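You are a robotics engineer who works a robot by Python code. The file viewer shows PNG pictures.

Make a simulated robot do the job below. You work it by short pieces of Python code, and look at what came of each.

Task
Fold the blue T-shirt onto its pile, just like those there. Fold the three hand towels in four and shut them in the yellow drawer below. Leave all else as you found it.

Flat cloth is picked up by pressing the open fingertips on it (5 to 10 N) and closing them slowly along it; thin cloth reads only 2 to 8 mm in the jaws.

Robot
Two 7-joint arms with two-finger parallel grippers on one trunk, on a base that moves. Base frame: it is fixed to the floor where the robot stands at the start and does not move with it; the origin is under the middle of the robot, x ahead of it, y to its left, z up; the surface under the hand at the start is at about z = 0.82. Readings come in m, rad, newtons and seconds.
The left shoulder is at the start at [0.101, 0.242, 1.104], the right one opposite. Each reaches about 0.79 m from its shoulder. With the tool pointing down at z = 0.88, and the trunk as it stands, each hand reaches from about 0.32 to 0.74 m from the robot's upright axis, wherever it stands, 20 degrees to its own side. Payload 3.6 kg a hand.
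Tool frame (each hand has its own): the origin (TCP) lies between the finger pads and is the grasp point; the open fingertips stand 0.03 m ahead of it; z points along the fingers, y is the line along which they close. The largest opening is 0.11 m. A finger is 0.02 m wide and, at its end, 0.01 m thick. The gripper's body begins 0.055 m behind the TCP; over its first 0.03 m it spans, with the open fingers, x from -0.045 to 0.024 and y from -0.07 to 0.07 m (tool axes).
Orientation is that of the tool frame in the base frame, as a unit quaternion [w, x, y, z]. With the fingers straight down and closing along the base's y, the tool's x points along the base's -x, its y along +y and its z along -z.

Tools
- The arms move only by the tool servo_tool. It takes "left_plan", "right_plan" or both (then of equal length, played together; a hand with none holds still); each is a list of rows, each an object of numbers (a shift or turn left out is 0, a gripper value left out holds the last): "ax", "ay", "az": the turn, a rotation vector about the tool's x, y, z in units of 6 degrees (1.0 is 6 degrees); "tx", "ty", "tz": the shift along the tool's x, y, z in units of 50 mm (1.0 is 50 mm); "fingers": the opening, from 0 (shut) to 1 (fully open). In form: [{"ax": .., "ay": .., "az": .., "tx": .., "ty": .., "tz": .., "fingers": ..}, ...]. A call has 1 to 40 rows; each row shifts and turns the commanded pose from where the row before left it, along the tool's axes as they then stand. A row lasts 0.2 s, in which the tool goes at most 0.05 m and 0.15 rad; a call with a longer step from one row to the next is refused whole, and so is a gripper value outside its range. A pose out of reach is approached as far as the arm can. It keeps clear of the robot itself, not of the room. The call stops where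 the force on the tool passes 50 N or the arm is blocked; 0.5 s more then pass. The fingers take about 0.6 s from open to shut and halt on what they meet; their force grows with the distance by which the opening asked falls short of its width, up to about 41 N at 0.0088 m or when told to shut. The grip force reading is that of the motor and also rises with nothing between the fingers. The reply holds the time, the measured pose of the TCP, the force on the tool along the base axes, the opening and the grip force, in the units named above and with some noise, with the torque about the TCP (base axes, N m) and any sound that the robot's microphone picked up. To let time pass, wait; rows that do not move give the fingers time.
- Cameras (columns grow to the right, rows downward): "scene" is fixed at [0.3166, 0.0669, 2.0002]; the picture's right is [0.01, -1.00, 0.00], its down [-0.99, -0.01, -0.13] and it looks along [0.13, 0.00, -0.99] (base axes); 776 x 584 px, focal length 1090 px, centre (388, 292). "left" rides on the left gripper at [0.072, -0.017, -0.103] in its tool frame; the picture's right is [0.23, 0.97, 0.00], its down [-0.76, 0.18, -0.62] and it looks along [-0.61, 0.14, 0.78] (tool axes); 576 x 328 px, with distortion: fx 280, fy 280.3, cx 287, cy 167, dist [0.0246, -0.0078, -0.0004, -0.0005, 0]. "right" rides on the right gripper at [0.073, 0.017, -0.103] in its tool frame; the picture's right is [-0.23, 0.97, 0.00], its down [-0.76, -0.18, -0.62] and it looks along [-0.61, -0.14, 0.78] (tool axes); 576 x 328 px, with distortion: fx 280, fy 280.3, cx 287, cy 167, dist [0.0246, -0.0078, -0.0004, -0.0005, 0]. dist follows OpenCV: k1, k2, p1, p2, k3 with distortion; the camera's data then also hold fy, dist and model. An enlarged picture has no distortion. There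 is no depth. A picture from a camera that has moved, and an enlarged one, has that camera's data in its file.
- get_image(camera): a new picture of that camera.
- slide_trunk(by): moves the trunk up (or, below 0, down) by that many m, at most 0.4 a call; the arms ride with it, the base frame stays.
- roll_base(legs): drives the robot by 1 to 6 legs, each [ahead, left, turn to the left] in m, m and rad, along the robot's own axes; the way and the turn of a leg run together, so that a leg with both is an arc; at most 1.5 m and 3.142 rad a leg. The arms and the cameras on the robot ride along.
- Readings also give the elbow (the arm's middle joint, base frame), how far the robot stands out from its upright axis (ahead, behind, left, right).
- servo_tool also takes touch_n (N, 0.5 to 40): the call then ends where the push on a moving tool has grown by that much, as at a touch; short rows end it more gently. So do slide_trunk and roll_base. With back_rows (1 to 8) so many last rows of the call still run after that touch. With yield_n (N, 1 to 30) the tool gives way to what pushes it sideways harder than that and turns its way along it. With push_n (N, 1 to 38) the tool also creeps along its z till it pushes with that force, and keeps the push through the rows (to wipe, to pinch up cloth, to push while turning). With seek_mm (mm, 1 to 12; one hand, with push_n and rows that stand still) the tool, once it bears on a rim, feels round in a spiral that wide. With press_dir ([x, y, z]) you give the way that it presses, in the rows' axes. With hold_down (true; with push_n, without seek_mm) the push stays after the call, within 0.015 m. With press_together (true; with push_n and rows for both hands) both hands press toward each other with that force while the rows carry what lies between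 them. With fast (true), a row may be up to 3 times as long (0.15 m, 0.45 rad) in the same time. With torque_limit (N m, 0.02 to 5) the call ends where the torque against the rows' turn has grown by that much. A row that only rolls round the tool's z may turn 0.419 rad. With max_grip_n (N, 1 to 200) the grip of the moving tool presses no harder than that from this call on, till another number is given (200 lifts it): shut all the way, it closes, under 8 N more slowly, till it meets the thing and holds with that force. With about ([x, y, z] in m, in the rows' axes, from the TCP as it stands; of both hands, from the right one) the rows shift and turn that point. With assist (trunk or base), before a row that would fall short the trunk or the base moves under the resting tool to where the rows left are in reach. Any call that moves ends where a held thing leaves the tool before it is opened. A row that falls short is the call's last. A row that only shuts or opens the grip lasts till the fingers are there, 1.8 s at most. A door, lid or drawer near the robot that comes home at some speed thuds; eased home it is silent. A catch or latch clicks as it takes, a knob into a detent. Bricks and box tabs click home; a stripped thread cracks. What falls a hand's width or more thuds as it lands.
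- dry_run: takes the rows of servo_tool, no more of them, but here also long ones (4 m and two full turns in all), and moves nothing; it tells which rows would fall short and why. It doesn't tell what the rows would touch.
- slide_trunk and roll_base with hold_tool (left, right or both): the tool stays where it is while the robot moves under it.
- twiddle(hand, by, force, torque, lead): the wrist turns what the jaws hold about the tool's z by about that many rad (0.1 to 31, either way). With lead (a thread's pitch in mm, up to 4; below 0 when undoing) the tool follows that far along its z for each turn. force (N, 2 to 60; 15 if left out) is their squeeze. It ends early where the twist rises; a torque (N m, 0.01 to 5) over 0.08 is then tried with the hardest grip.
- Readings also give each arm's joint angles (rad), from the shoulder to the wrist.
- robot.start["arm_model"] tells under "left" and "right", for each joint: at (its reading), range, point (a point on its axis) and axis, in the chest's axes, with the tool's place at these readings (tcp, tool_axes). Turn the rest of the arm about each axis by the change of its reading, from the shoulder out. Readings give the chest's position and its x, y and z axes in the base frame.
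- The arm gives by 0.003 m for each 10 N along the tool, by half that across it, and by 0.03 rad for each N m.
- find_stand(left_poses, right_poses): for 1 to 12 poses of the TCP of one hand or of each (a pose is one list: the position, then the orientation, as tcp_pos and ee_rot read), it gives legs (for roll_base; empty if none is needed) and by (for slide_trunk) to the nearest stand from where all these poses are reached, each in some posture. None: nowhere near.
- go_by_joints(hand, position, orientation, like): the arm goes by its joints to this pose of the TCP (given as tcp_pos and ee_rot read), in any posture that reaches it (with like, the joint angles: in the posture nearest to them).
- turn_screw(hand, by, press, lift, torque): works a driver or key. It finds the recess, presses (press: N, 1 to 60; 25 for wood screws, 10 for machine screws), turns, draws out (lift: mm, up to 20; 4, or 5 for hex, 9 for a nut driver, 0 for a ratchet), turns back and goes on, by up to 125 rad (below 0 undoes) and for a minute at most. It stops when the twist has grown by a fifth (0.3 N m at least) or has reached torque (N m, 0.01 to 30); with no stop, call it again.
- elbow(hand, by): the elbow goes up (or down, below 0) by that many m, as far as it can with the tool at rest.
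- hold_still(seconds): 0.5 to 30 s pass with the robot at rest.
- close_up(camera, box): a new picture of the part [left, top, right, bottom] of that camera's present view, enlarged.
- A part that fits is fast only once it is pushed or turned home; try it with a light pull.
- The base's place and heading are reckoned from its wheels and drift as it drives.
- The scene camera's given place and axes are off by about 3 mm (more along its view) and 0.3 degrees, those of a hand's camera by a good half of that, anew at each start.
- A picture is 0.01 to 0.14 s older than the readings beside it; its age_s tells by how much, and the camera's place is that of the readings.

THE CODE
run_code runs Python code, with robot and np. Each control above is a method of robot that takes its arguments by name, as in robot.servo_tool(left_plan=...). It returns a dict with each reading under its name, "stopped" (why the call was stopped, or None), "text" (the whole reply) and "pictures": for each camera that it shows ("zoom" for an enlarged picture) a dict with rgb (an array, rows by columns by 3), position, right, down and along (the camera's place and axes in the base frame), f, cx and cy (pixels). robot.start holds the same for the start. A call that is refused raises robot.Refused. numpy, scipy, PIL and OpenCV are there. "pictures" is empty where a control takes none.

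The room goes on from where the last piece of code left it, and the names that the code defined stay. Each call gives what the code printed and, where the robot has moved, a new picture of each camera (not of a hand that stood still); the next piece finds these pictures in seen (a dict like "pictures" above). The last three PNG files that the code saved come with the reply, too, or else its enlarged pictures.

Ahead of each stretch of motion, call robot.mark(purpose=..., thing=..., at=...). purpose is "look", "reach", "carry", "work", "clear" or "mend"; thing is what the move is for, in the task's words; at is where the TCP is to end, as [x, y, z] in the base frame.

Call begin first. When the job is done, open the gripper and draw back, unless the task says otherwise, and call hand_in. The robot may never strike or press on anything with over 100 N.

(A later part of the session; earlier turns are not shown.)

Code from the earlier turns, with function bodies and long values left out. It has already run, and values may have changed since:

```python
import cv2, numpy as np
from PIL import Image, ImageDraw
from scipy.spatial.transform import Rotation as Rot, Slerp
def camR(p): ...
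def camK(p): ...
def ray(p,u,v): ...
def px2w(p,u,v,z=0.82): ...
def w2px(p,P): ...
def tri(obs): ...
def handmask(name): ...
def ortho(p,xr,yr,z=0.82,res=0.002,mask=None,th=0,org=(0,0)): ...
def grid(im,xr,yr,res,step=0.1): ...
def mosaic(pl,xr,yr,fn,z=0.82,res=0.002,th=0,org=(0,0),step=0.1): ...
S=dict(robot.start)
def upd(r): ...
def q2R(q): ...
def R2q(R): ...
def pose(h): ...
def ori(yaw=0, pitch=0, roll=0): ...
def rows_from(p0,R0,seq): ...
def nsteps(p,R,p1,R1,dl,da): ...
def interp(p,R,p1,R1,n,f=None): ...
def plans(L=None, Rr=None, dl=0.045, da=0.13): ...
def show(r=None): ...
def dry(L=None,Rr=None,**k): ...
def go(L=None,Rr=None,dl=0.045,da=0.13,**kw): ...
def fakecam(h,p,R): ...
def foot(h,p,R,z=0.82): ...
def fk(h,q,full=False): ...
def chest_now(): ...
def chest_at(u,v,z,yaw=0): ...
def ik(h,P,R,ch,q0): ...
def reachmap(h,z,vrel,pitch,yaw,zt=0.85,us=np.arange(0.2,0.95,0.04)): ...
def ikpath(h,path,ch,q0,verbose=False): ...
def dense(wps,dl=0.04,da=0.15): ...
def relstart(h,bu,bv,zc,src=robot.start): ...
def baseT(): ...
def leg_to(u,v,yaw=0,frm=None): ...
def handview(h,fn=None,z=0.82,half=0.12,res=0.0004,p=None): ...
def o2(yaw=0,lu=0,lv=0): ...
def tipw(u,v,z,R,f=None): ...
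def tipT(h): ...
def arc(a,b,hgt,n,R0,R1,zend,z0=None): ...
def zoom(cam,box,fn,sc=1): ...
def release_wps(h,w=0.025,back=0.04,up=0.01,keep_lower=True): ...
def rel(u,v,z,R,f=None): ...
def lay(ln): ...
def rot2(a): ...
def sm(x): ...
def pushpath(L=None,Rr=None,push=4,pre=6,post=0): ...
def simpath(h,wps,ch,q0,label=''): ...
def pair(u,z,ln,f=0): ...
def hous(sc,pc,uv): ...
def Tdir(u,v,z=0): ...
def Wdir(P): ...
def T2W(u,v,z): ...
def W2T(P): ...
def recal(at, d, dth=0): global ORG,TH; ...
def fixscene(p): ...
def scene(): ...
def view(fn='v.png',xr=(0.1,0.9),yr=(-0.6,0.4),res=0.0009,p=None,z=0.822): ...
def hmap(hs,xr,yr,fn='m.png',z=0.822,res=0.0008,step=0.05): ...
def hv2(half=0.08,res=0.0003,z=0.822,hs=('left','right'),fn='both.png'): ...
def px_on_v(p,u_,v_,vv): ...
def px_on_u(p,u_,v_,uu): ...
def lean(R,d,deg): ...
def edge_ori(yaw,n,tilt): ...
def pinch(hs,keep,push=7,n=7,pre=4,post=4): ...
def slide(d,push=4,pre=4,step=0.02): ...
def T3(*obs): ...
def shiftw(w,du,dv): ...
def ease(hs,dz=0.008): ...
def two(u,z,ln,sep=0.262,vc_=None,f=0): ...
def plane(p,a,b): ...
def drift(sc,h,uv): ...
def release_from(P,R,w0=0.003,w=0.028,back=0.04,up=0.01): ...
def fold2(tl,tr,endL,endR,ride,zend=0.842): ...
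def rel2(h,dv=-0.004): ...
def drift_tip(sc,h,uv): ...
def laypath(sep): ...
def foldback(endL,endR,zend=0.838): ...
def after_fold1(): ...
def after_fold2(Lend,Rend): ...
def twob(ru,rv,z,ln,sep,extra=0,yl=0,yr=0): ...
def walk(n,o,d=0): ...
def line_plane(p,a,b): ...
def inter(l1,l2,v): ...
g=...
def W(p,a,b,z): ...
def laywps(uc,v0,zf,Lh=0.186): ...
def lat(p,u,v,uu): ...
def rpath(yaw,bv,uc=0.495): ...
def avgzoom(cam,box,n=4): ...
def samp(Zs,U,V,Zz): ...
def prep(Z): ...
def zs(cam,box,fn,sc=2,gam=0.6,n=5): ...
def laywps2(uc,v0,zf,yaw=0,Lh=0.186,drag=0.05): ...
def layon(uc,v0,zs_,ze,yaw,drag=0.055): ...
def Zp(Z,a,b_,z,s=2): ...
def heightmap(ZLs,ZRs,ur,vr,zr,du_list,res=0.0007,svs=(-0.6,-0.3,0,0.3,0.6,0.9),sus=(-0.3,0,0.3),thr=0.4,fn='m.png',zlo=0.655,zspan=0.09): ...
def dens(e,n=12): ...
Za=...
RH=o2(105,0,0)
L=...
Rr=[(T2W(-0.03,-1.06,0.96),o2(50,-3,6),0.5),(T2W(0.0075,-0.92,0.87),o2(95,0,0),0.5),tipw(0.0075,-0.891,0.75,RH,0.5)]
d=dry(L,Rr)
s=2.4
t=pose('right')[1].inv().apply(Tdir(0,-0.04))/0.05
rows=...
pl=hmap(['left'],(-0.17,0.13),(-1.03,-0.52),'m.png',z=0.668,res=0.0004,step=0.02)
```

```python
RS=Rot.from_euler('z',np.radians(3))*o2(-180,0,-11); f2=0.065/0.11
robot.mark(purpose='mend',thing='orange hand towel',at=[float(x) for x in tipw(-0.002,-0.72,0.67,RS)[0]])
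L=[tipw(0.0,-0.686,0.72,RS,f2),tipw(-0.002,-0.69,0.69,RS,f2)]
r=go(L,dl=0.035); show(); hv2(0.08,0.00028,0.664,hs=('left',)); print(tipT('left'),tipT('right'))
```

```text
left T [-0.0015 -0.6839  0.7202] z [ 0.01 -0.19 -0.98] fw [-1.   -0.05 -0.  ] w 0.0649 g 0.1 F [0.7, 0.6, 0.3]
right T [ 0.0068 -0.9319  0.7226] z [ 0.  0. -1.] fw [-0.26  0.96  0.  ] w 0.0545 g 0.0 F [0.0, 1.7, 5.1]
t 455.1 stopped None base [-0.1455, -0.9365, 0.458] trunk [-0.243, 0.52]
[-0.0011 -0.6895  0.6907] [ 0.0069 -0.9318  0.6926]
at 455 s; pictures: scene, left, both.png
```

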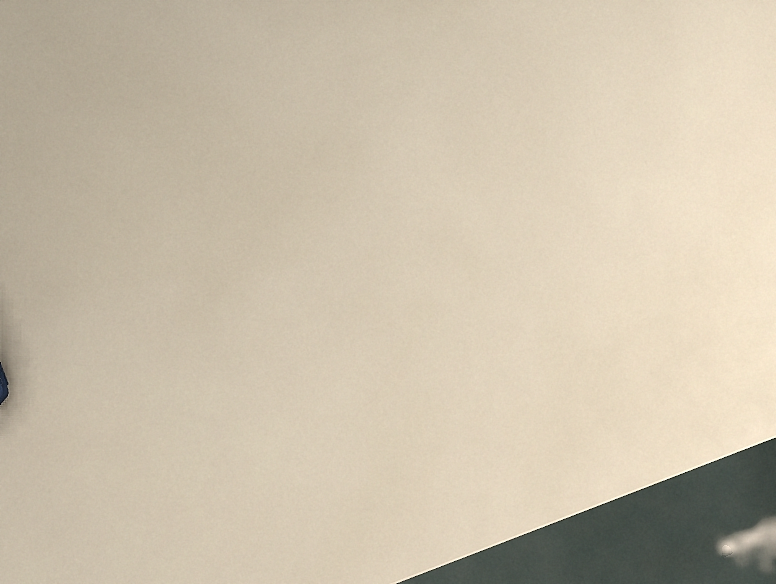

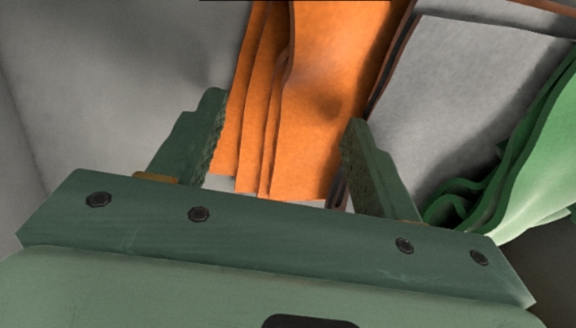

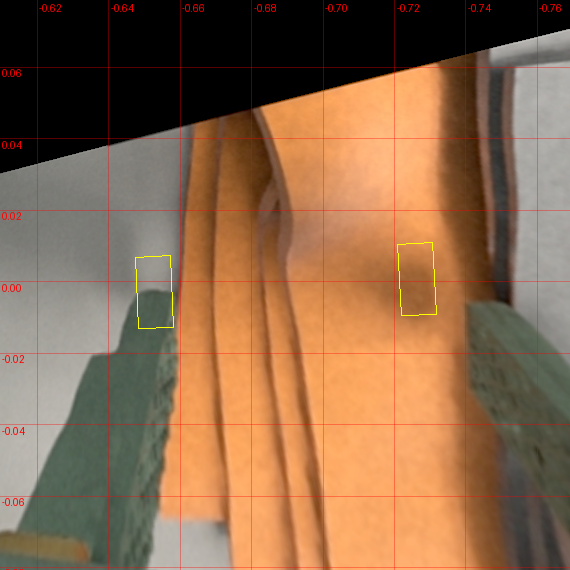

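```python
r=go([tipw(-0.002,-0.6885,0.670,RS,f2)])
r=pinch(['left'],{'left':(0.05,-1)},push=7,n=12); show(); print(tipT('left'),tipT('right'))
r=ease(['left']); show()
zs('left',(150,0,450,220),'z1.png',1.8,0.7,3);
```

```text
left T [-0.0011 -0.7112  0.7023] z [ 0.01 -0.19 -0.98] fw [-1.   -0.05 -0.  ] w 0.0108 g 37.4 F [-0.5, 2.0, 6.1]
right T [ 0.0064 -0.9317  0.7212] z [ 0.  0. -1.] fw [-0.26  0.96  0.  ] w 0.0543 g 0.1 F [0.2, 1.4, 5.9]
t 459.9 stopped None base [-0.1455, -0.9365, 0.458] trunk [-0.243, 0.52]
[-0.0008 -0.717   0.6729] [ 0.0066 -0.9315  0.6912]
left T [-0.0017 -0.7125  0.7075] z [ 0.01 -0.19 -0.98] fw [-1.   -0.05 -0.  ] w 0.0108 g 37.7 F [0.5, 0.7, 0.3]
right T [ 0.0065 -0.9317  0.7211] z [ 0.  0. -1.] fw [-0.26  0.96  0.  ] w 0.0543 g 0.1 F [-0.1, 1.0, 6.1]
t 461.0 stopped None base [-0.1455, -0.9365, 0.458] trunk [-0.242, 0.521]
at 461 s; pictures: scene, left, z1.png
```

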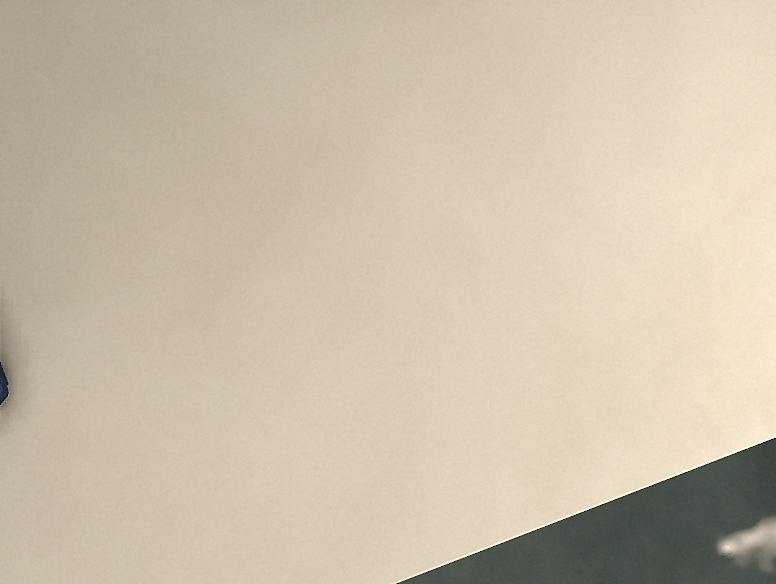

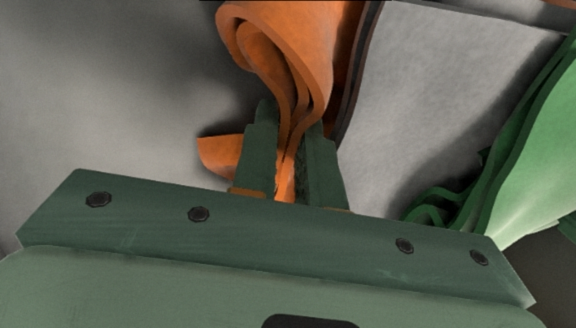

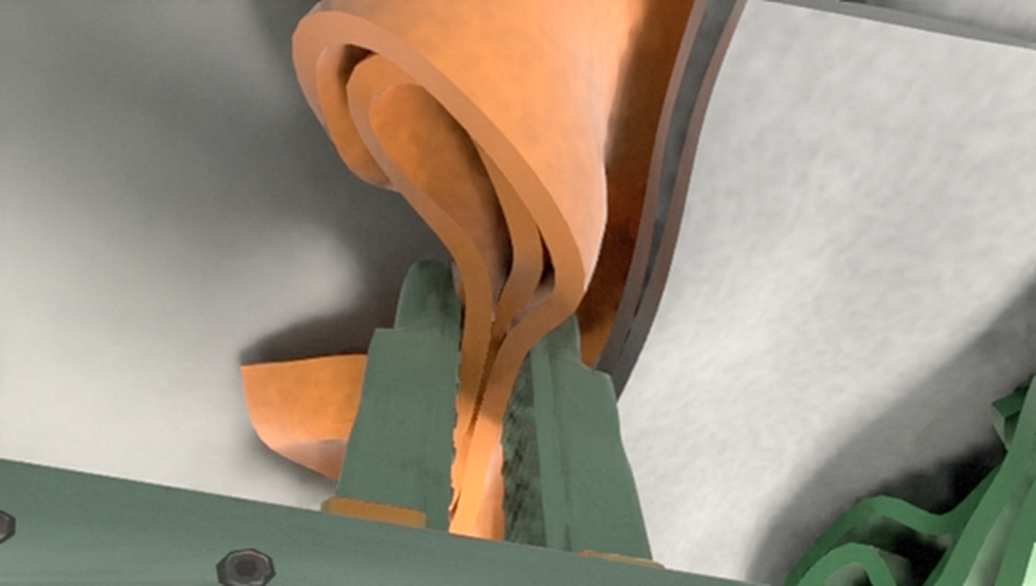

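```python
def RZ(a,R): return Rot.from_euler('z',np.radians(a))*R
L=[tipw(-0.002,-0.70,0.695,RZ(3,o2(-180,0,-14)),0),tipw(-0.003,-0.66,0.718,RZ(2,o2(-180,0,-12)),0),tipw(-0.003,-0.62,0.742,RZ(1,o2(-180,0,-12)),0),tipw(-0.003,-0.598,0.775,o2(-180,0,-12),0),tipw(-0.003,-0.59,0.82,o2(-180,0,-12),0),tipw(-0.003,-0.60,0.875,o2(-180,0,-12),0)]
d=dry(L,dl=0.02)
r=go(L[:3],dl=0.02); show()
pK=robot.get_image(camera='left')['pictures']['left']; Image.fromarray(g(pK['rgb'])).resize((1152,656),Image.LANCZOS).save('z2.png')
```

```text
16 rows: every row is in reach
left T [-0.0034 -0.6135  0.7715] z [ 0.   -0.21 -0.98] fw [-1.   -0.03  0.  ] w 0.0108 g 37.3 F [0.8, 0.1, -0.7]
right T [ 0.0069 -0.932   0.719 ] z [ 0.  0. -1.] fw [-0.26  0.96  0.  ] w 0.0543 g 0.1 F [-0.7, 2.6, 6.5]
t 463.1 stopped None base [-0.1455, -0.9365, 0.458] trunk [-0.242, 0.521]
at 463 s; pictures: scene, left, z2.png
```

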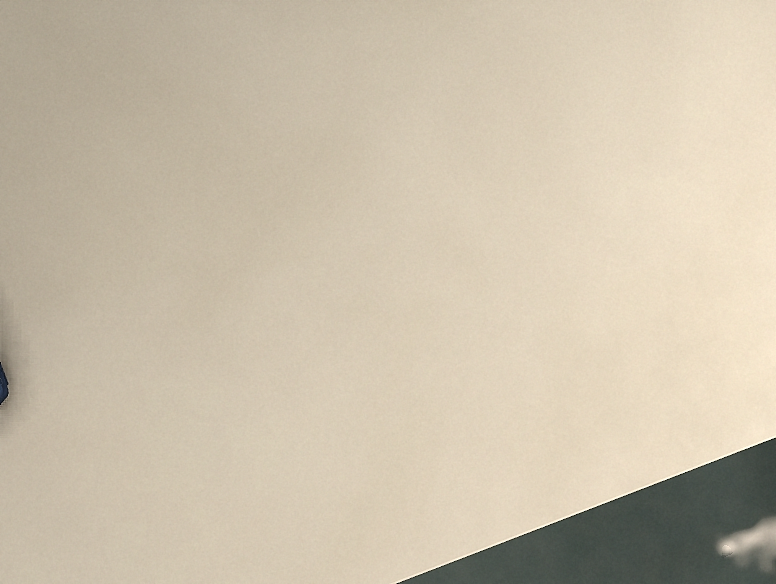

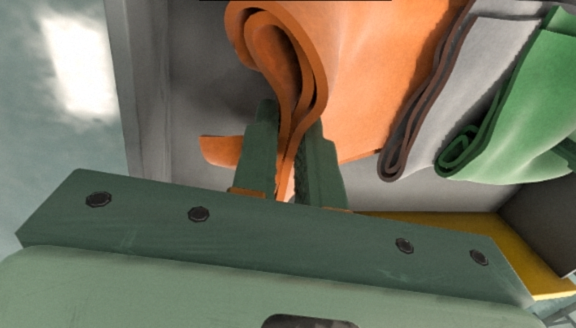

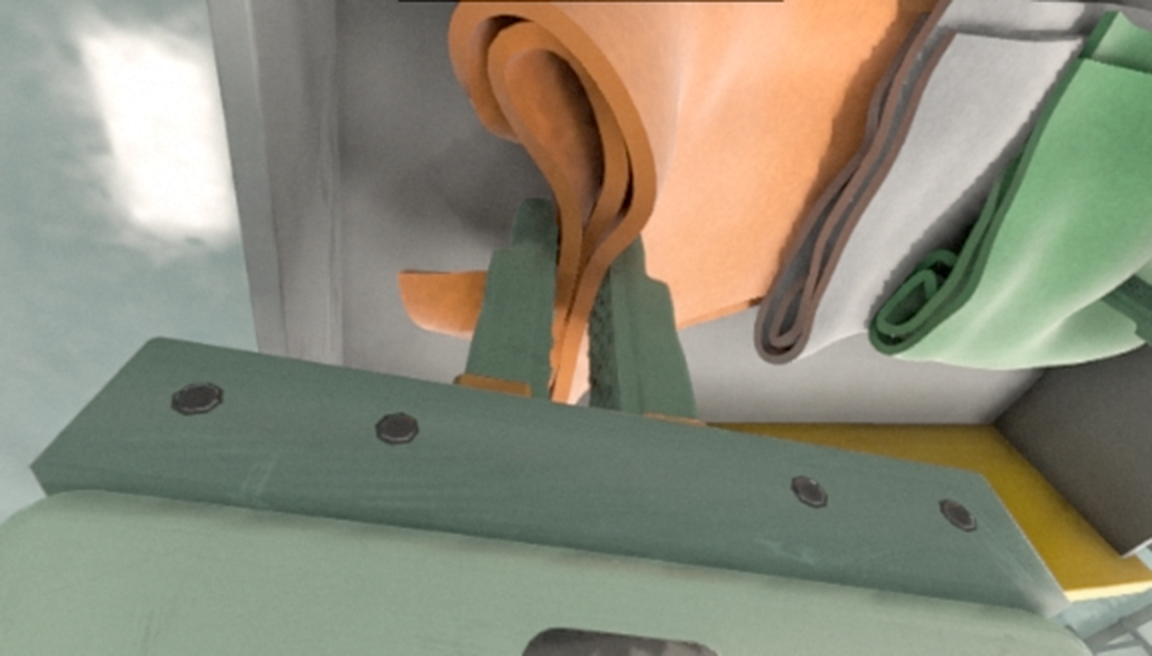

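```python
r=go(L[3:]+[tipw(-0.003,-0.60,0.90,o2(-180,0,-12),0)],dl=0.02); show()
pK=robot.get_image(camera='left')['pictures']['left']; Image.fromarray(g(pK['rgb'])).resize((1152,656),Image.LANCZOS).save('z2.png')
Za=zs('left',(330,0,530,125),'z1.png',2.2,0.7,2)
```

```text
left T [-0.0027 -0.5951  0.9296] z [-0.   -0.2  -0.98] fw [-1.  0.  0.] w 0.0108 g 37.4 F [0.5, 0.3, -0.7]
right T [ 0.0067 -0.9317  0.7194] z [ 0.  0. -1.] fw [-0.26  0.96  0.  ] w 0.0543 g 0.0 F [-0.2, 1.5, 6.4]
t 465.6 stopped None base [-0.1455, -0.9365, 0.458] trunk [-0.242, 0.521]
at 467 s; pictures: scene, left, z2.png, z1.png
```

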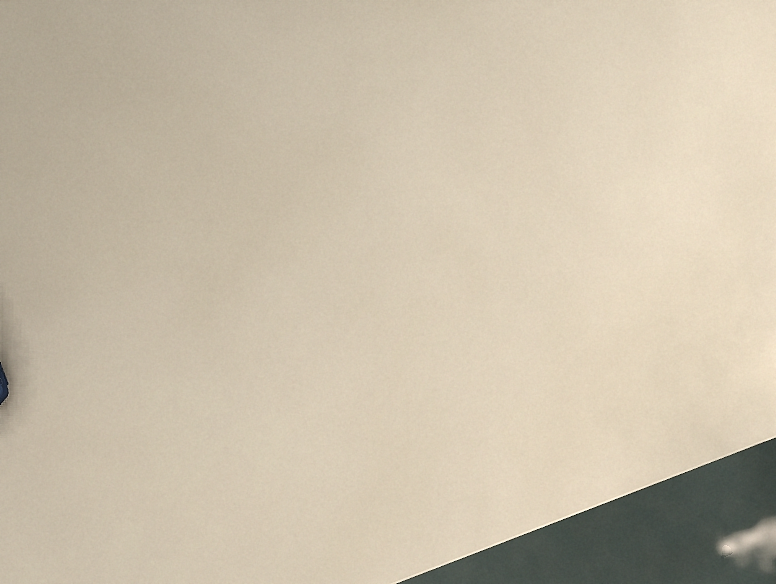

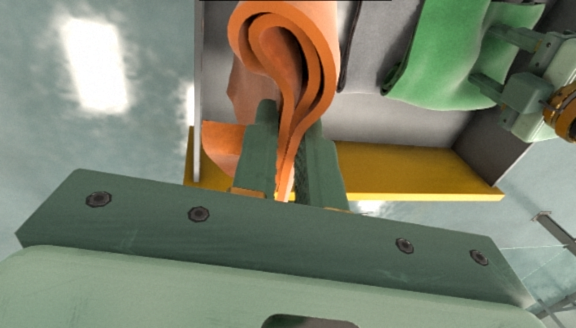

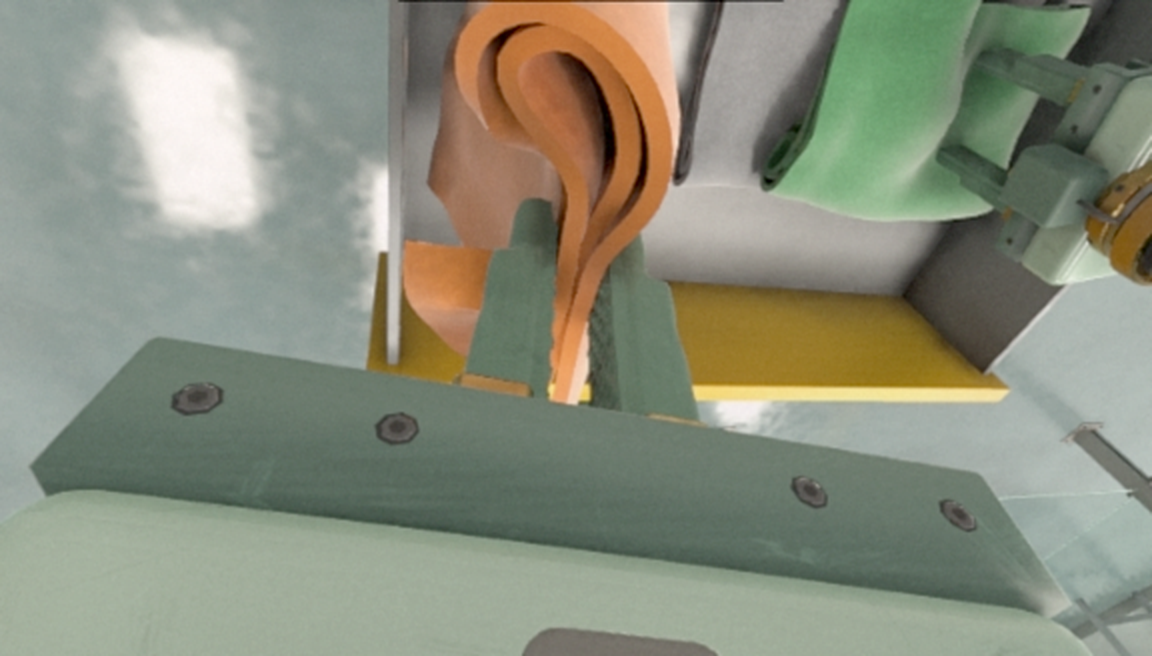

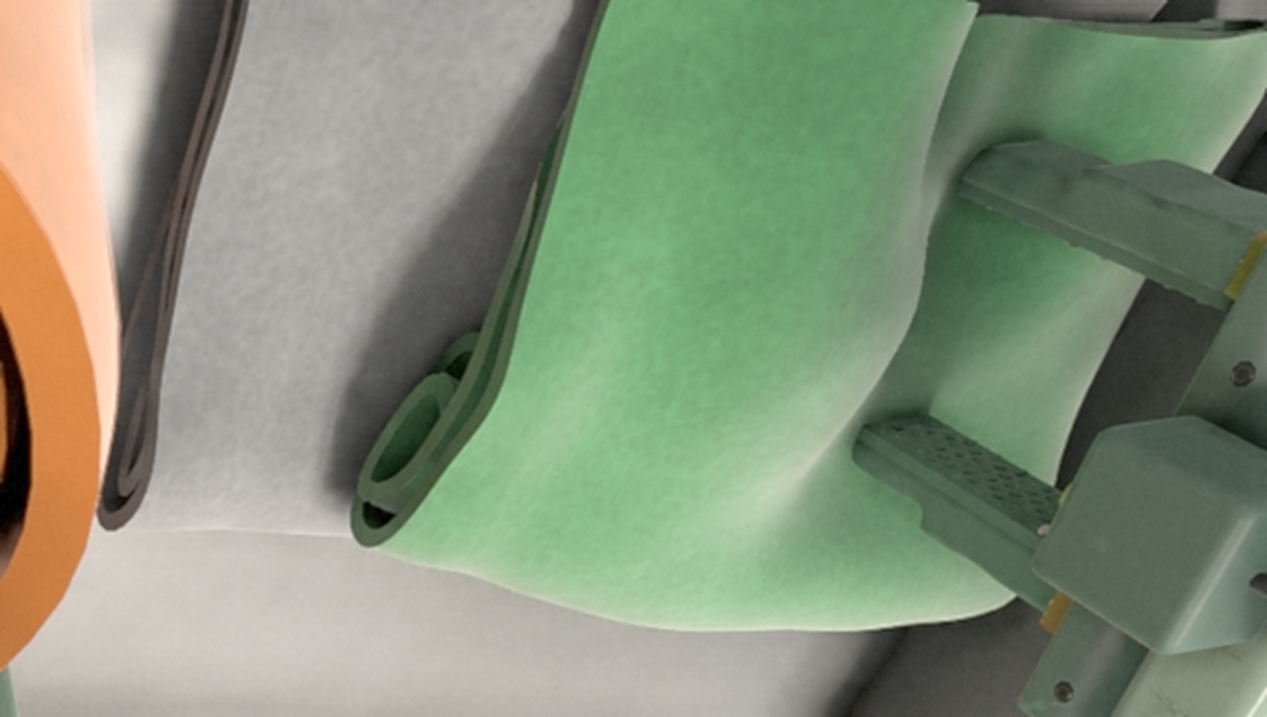

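```python
P,R=pose('right'); D=Tdir(-0.066,0.078)
Rr=[(P+D*s_,RZ(-7*s_,R),None) for s_ in(0.08,0.24,0.42,0.6,0.78,0.92,1.0)]
d=dry(None,Rr)
robot.mark(purpose='mend',thing='green hand towel',at=[float(x) for x in Rr[-1][0]])
r=pushpath(None,Rr,push=5,pre=1); show(); print(tipT('right'))
pK=robot.get_image(camera='left')['pictures']['left']; Image.fromarray(g(pK['rgb'])).resize((1152,656),Image.LANCZOS).save('z2.png')
hmap([('x',pK)],(-0.19,0.13),(-1.03,-0.52),'m.png',z=0.668,res=0.0004,step=0.02)
```

```text
7 rows: every row is in reach
left T [-0.0023 -0.5953  0.9293] z [-0.   -0.21 -0.98] fw [-1.  0.  0.] w 0.0108 g 37.8 F [0.5, 0.3, -0.8]
right T [-0.058  -0.8555  0.7199] z [ 0.01 -0.   -1.  ] fw [-0.14  0.99 -0.  ] w 0.0543 g 0.1 F [2.2, -1.1, 5.5]
t 470.6 stopped None base [-0.1455, -0.9365, 0.458] trunk [-0.242, 0.521]
[-0.0578 -0.8555  0.6899]
at 471 s; pictures: scene, right, z2.png, m.png
```

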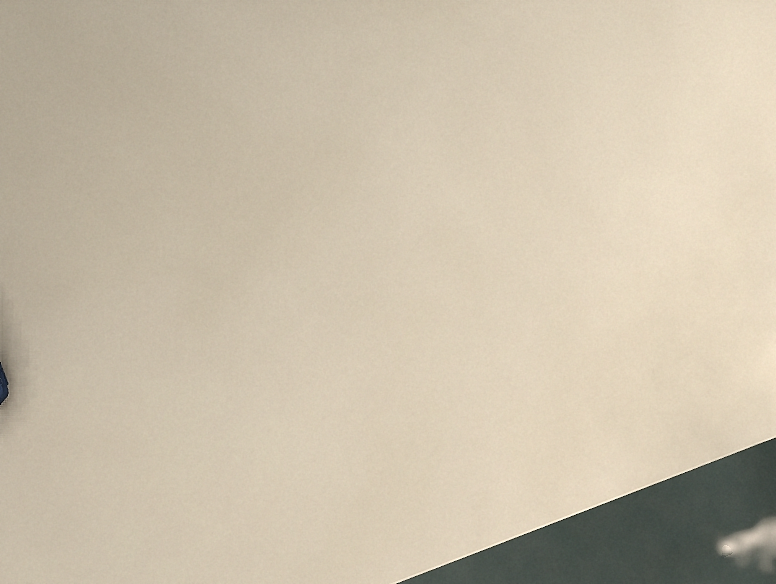

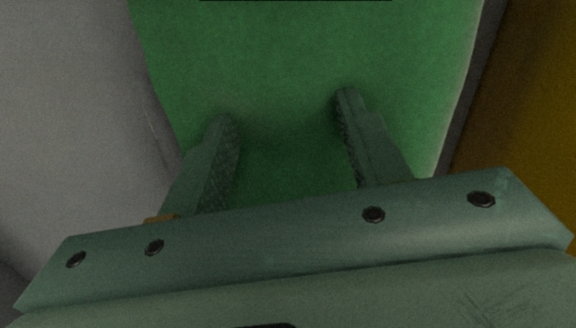

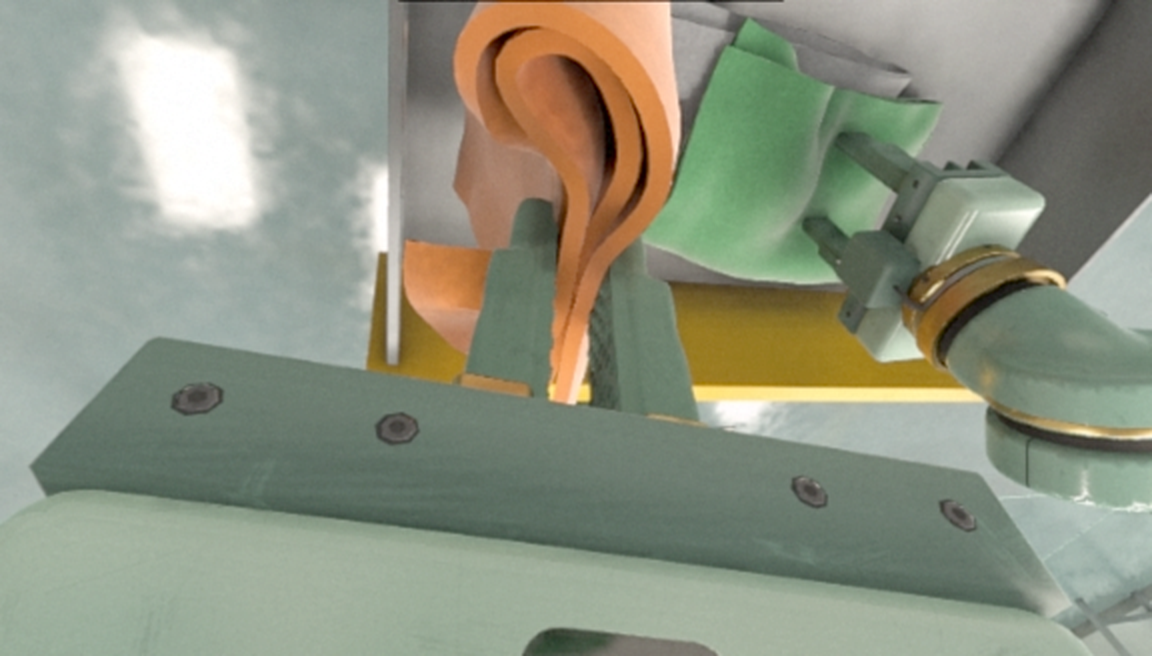

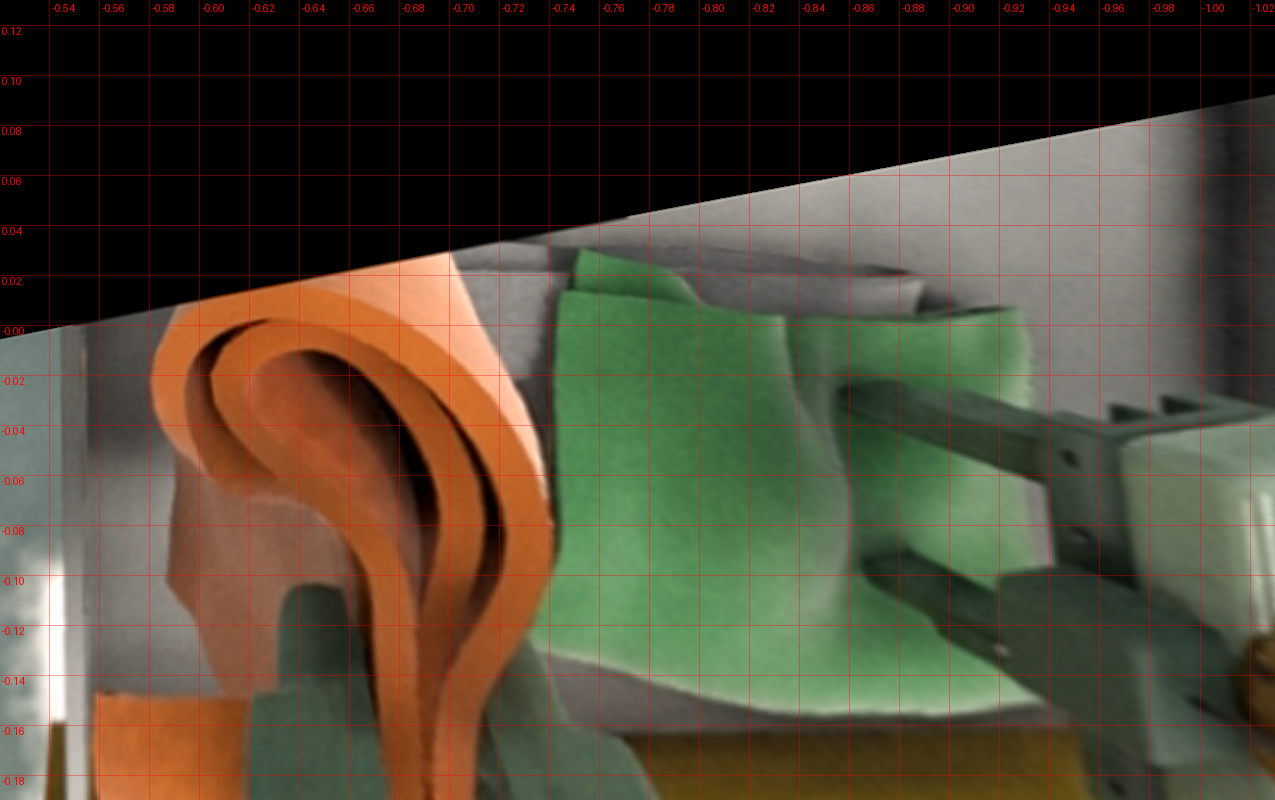

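```python
RG=o2(180,0,12); f3=0.052/0.11
Rr=[tipw(-0.058,-0.858,0.715,o2(98,0,0),0.5),tipw(-0.06,-0.872,0.745,o2(115,0,2),0.5),tipw(-0.068,-0.90,0.75,o2(160,0,8),f3),tipw(-0.072,-0.912,0.725,RG,f3)]
d=dry(None,Rr)
if 'every row' in d['text']:
    r=go(None,Rr); show(); print(S['right_joint angles'])
    hv2(0.10,0.0003,0.668,hs=('right',))
    pK=robot.get_image(camera='left')['pictures']['left']
    hmap([('x',pK)],(-0.19,0.13),(-1.03,-0.52),'m.png',z=0.668,res=0.0004,step=0.02)
    pR=robot.get_image(camera='right')['pictures']['right']; Image.fromarray(g(pR['rgb'])).resize((1440,820),Image.LANCZOS).save('z2.png'); print(W2T(pR['position']))
```

```text
14 rows: every row is in reach
left T [-0.0023 -0.5953  0.9293] z [-0.   -0.21 -0.98] fw [-1.  0.  0.] w 0.0108 g 37.5 F [0.5, 0.3, -0.7]
right T [-0.073  -0.9175  0.7524] z [ 0.    0.21 -0.98] fw [-1.  0. -0.] w 0.0515 g 0.1 F [0.0, -0.2, 0.8]
t 473.7 stopped None base [-0.1455, -0.9365, 0.458] trunk [-0.242, 0.521]
[1.124, 0.661, -1.407, 1.936, 1.538, -1.566, -1.433]
[-0.0009 -0.9553  0.85  ]
at 474 s; pictures: scene, right, both.png, m.png, z2.png
```

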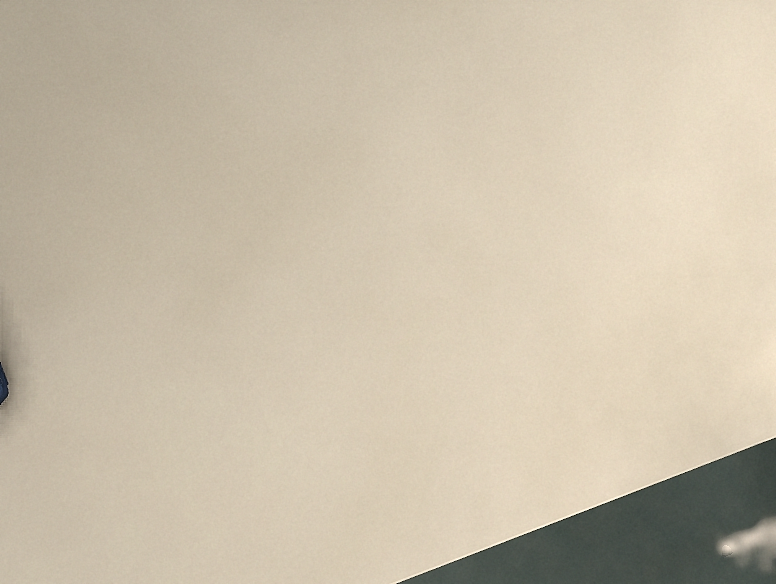

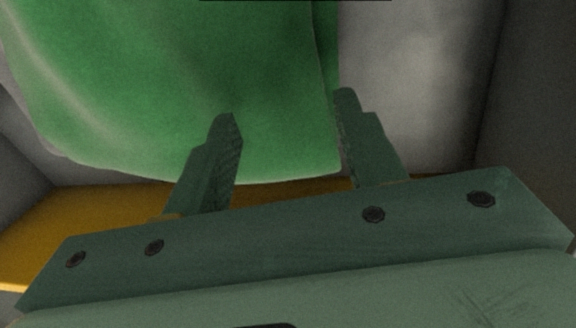

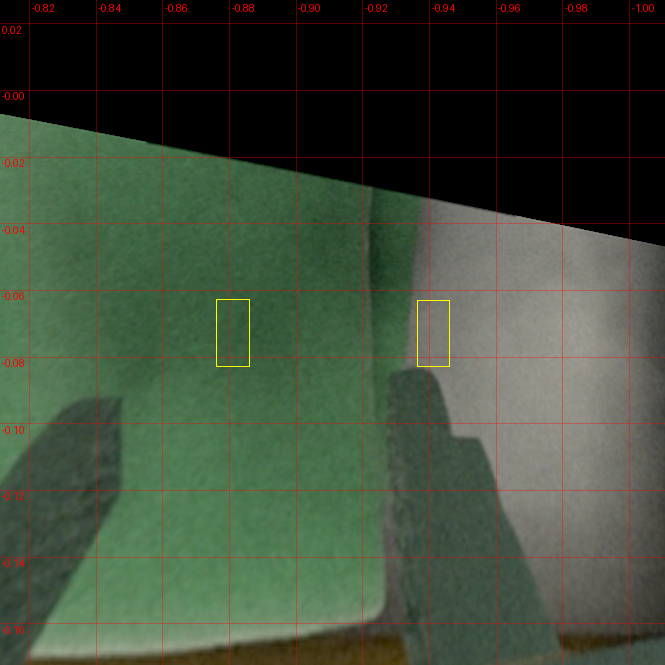

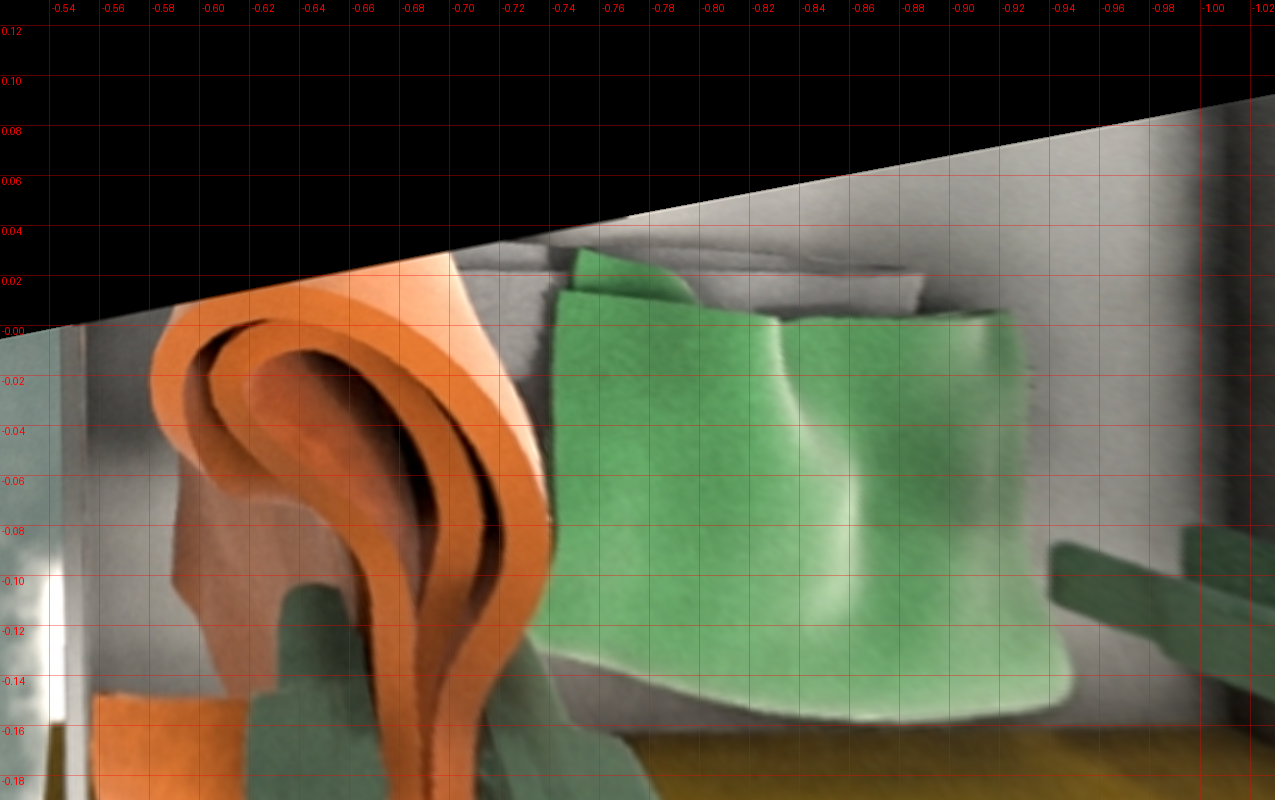

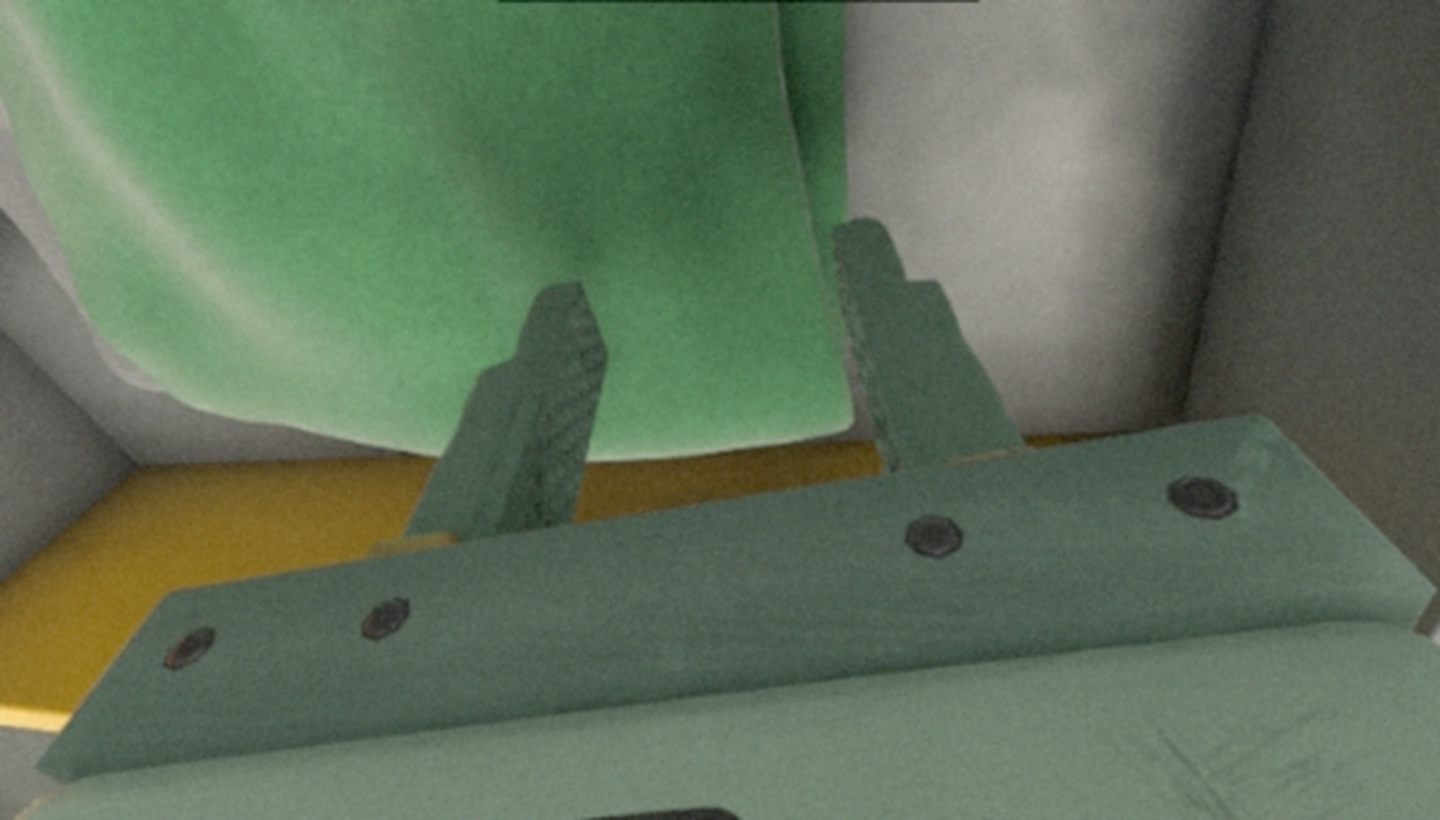

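```python
k=1/2.5; print('wall foot',W(pR,1268,2,0.655),W(pR,1187,405,0.655))
RG=o2(178,0,14); f3=0.046/0.11
r=go(None,[tipw(-0.074,-0.915,0.695,RG,f3),tipw(-0.075,-0.916,0.674,RG,f3)],dl=0.03); show()
if not r['stopped']:
    r=pinch(['right'],{'right':(0.03,1)},push=7,n=9,pre=5); show(); print(tipT('right'))
    r=ease(['right']); show()
    zs('right',(130,0,430,220),'z1.png',1.8,0.7,3); zs('left',(340,0,540,150),'z2.png',1.8,0.7,2)
```

```text
wall foot [-0.053 -1.025  0.655] [-0.165 -1.027  0.655]
left T [-0.0025 -0.5951  0.9295] z [-0.   -0.21 -0.98] fw [-1.  0.  0.] w 0.0108 g 37.0 F [0.6, 0.4, -0.7]
right T [-0.0753 -0.9237  0.7043] z [-0.    0.24 -0.97] fw [-1.    0.04  0.01] w 0.0458 g 0.8 F [0.1, 0.0, 4.2]
t 474.5 stopped None base [-0.1455, -0.9365, 0.458] trunk [-0.242, 0.521]
left T [-0.0024 -0.5952  0.9293] z [-0.   -0.21 -0.98] fw [-1.  0.  0.] w 0.0108 g 37.6 F [0.7, 0.4, -0.8]
right T [-0.0751 -0.9041  0.7025] z [-0.    0.24 -0.97] fw [-1.    0.04  0.01] w 0.0085 g 40.8 F [1.5, -1.6, 6.1]
t 478.7 stopped None base [-0.1455, -0.9365, 0.458] trunk [-0.242, 0.521]
[-0.0752 -0.897   0.6733]
left T [-0.0023 -0.5952  0.9294] z [-0.   -0.21 -0.98] fw [-1.  0.  0.] w 0.0108 g 37.3 F [0.5, 0.3, -0.8]
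right T [-0.0747 -0.9035  0.709 ] z [-0.    0.23 -0.97] fw [-1.    0.04  0.01] w 0.0083 g 39.8 F [0.1, -0.4, 1.2]
t 479.6 stopped None base [-0.1455, -0.9365, 0.458] trunk [-0.242, 0.521]
at 480 s; pictures: scene, right, z1.png, z2.png
```

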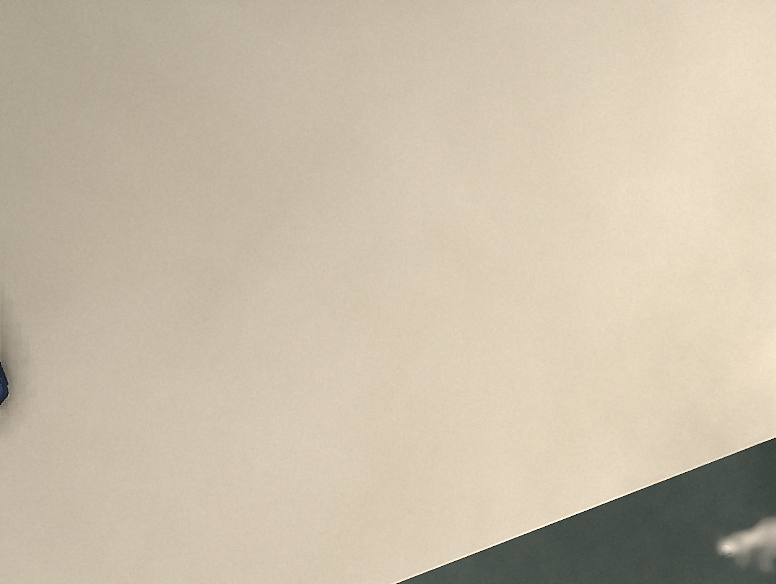

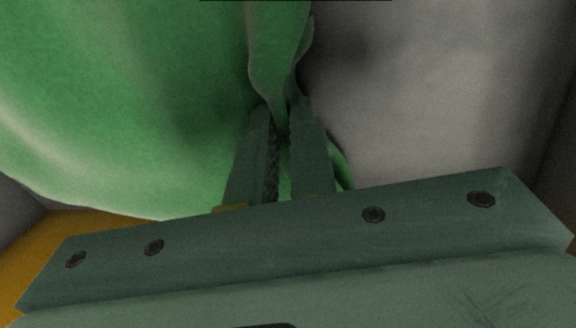

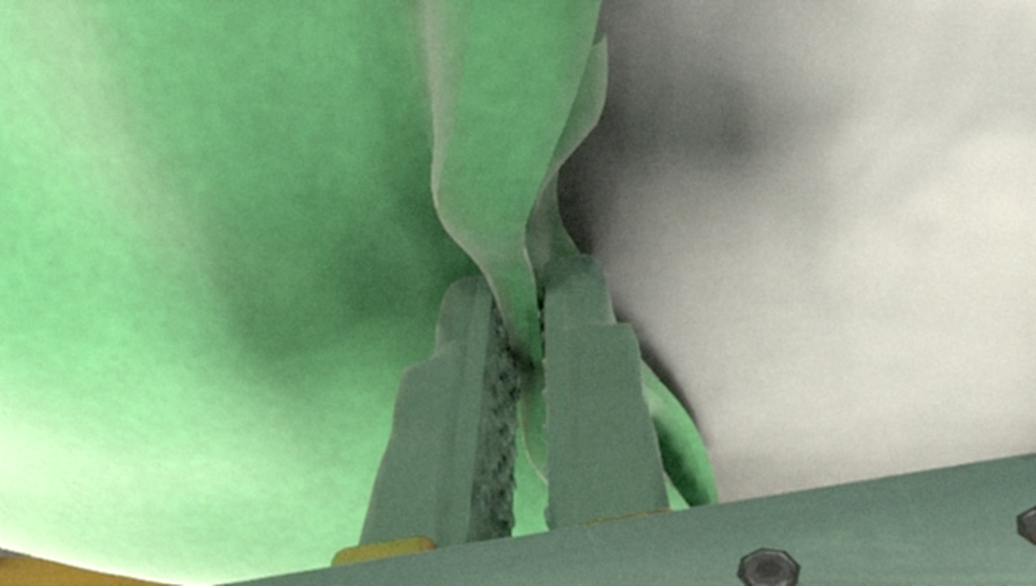

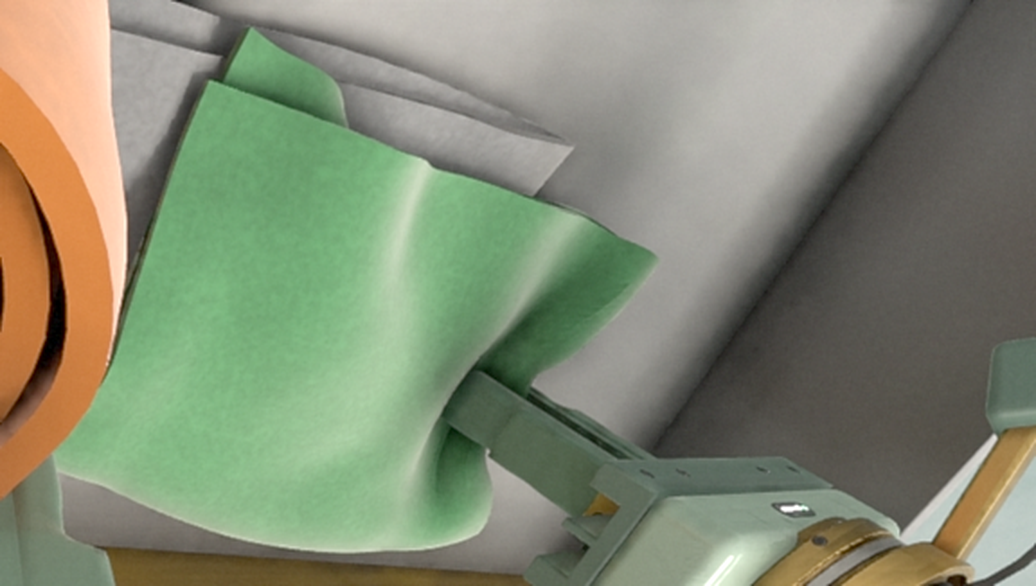

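```python
Rr=[tipw(-0.075,-0.893,0.71,o2(179,0,17),0),tipw(-0.075,-0.882,0.75,o2(180,0,18),0)]
r=go(None,Rr,dl=0.025); show()
zs('right',(130,0,430,220),'z1.png',1.8,0.7,2); zs('left',(340,0,540,150),'z2.png',1.8,0.7,1);
```

```text
left T [-0.0022 -0.5952  0.9292] z [-0.   -0.21 -0.98] fw [-1.  0.  0.] w 0.0108 g 37.4 F [0.6, 0.4, -0.9]
right T [-0.0751 -0.8917  0.7785] z [ 0.    0.31 -0.95] fw [-1.  0. -0.] w 0.0083 g 38.6 F [0.5, -0.2, 0.4]
t 481.0 stopped None base [-0.1455, -0.9365, 0.458] trunk [-0.242, 0.521]
at 481 s; pictures: scene, right, z1.png, z2.png
```

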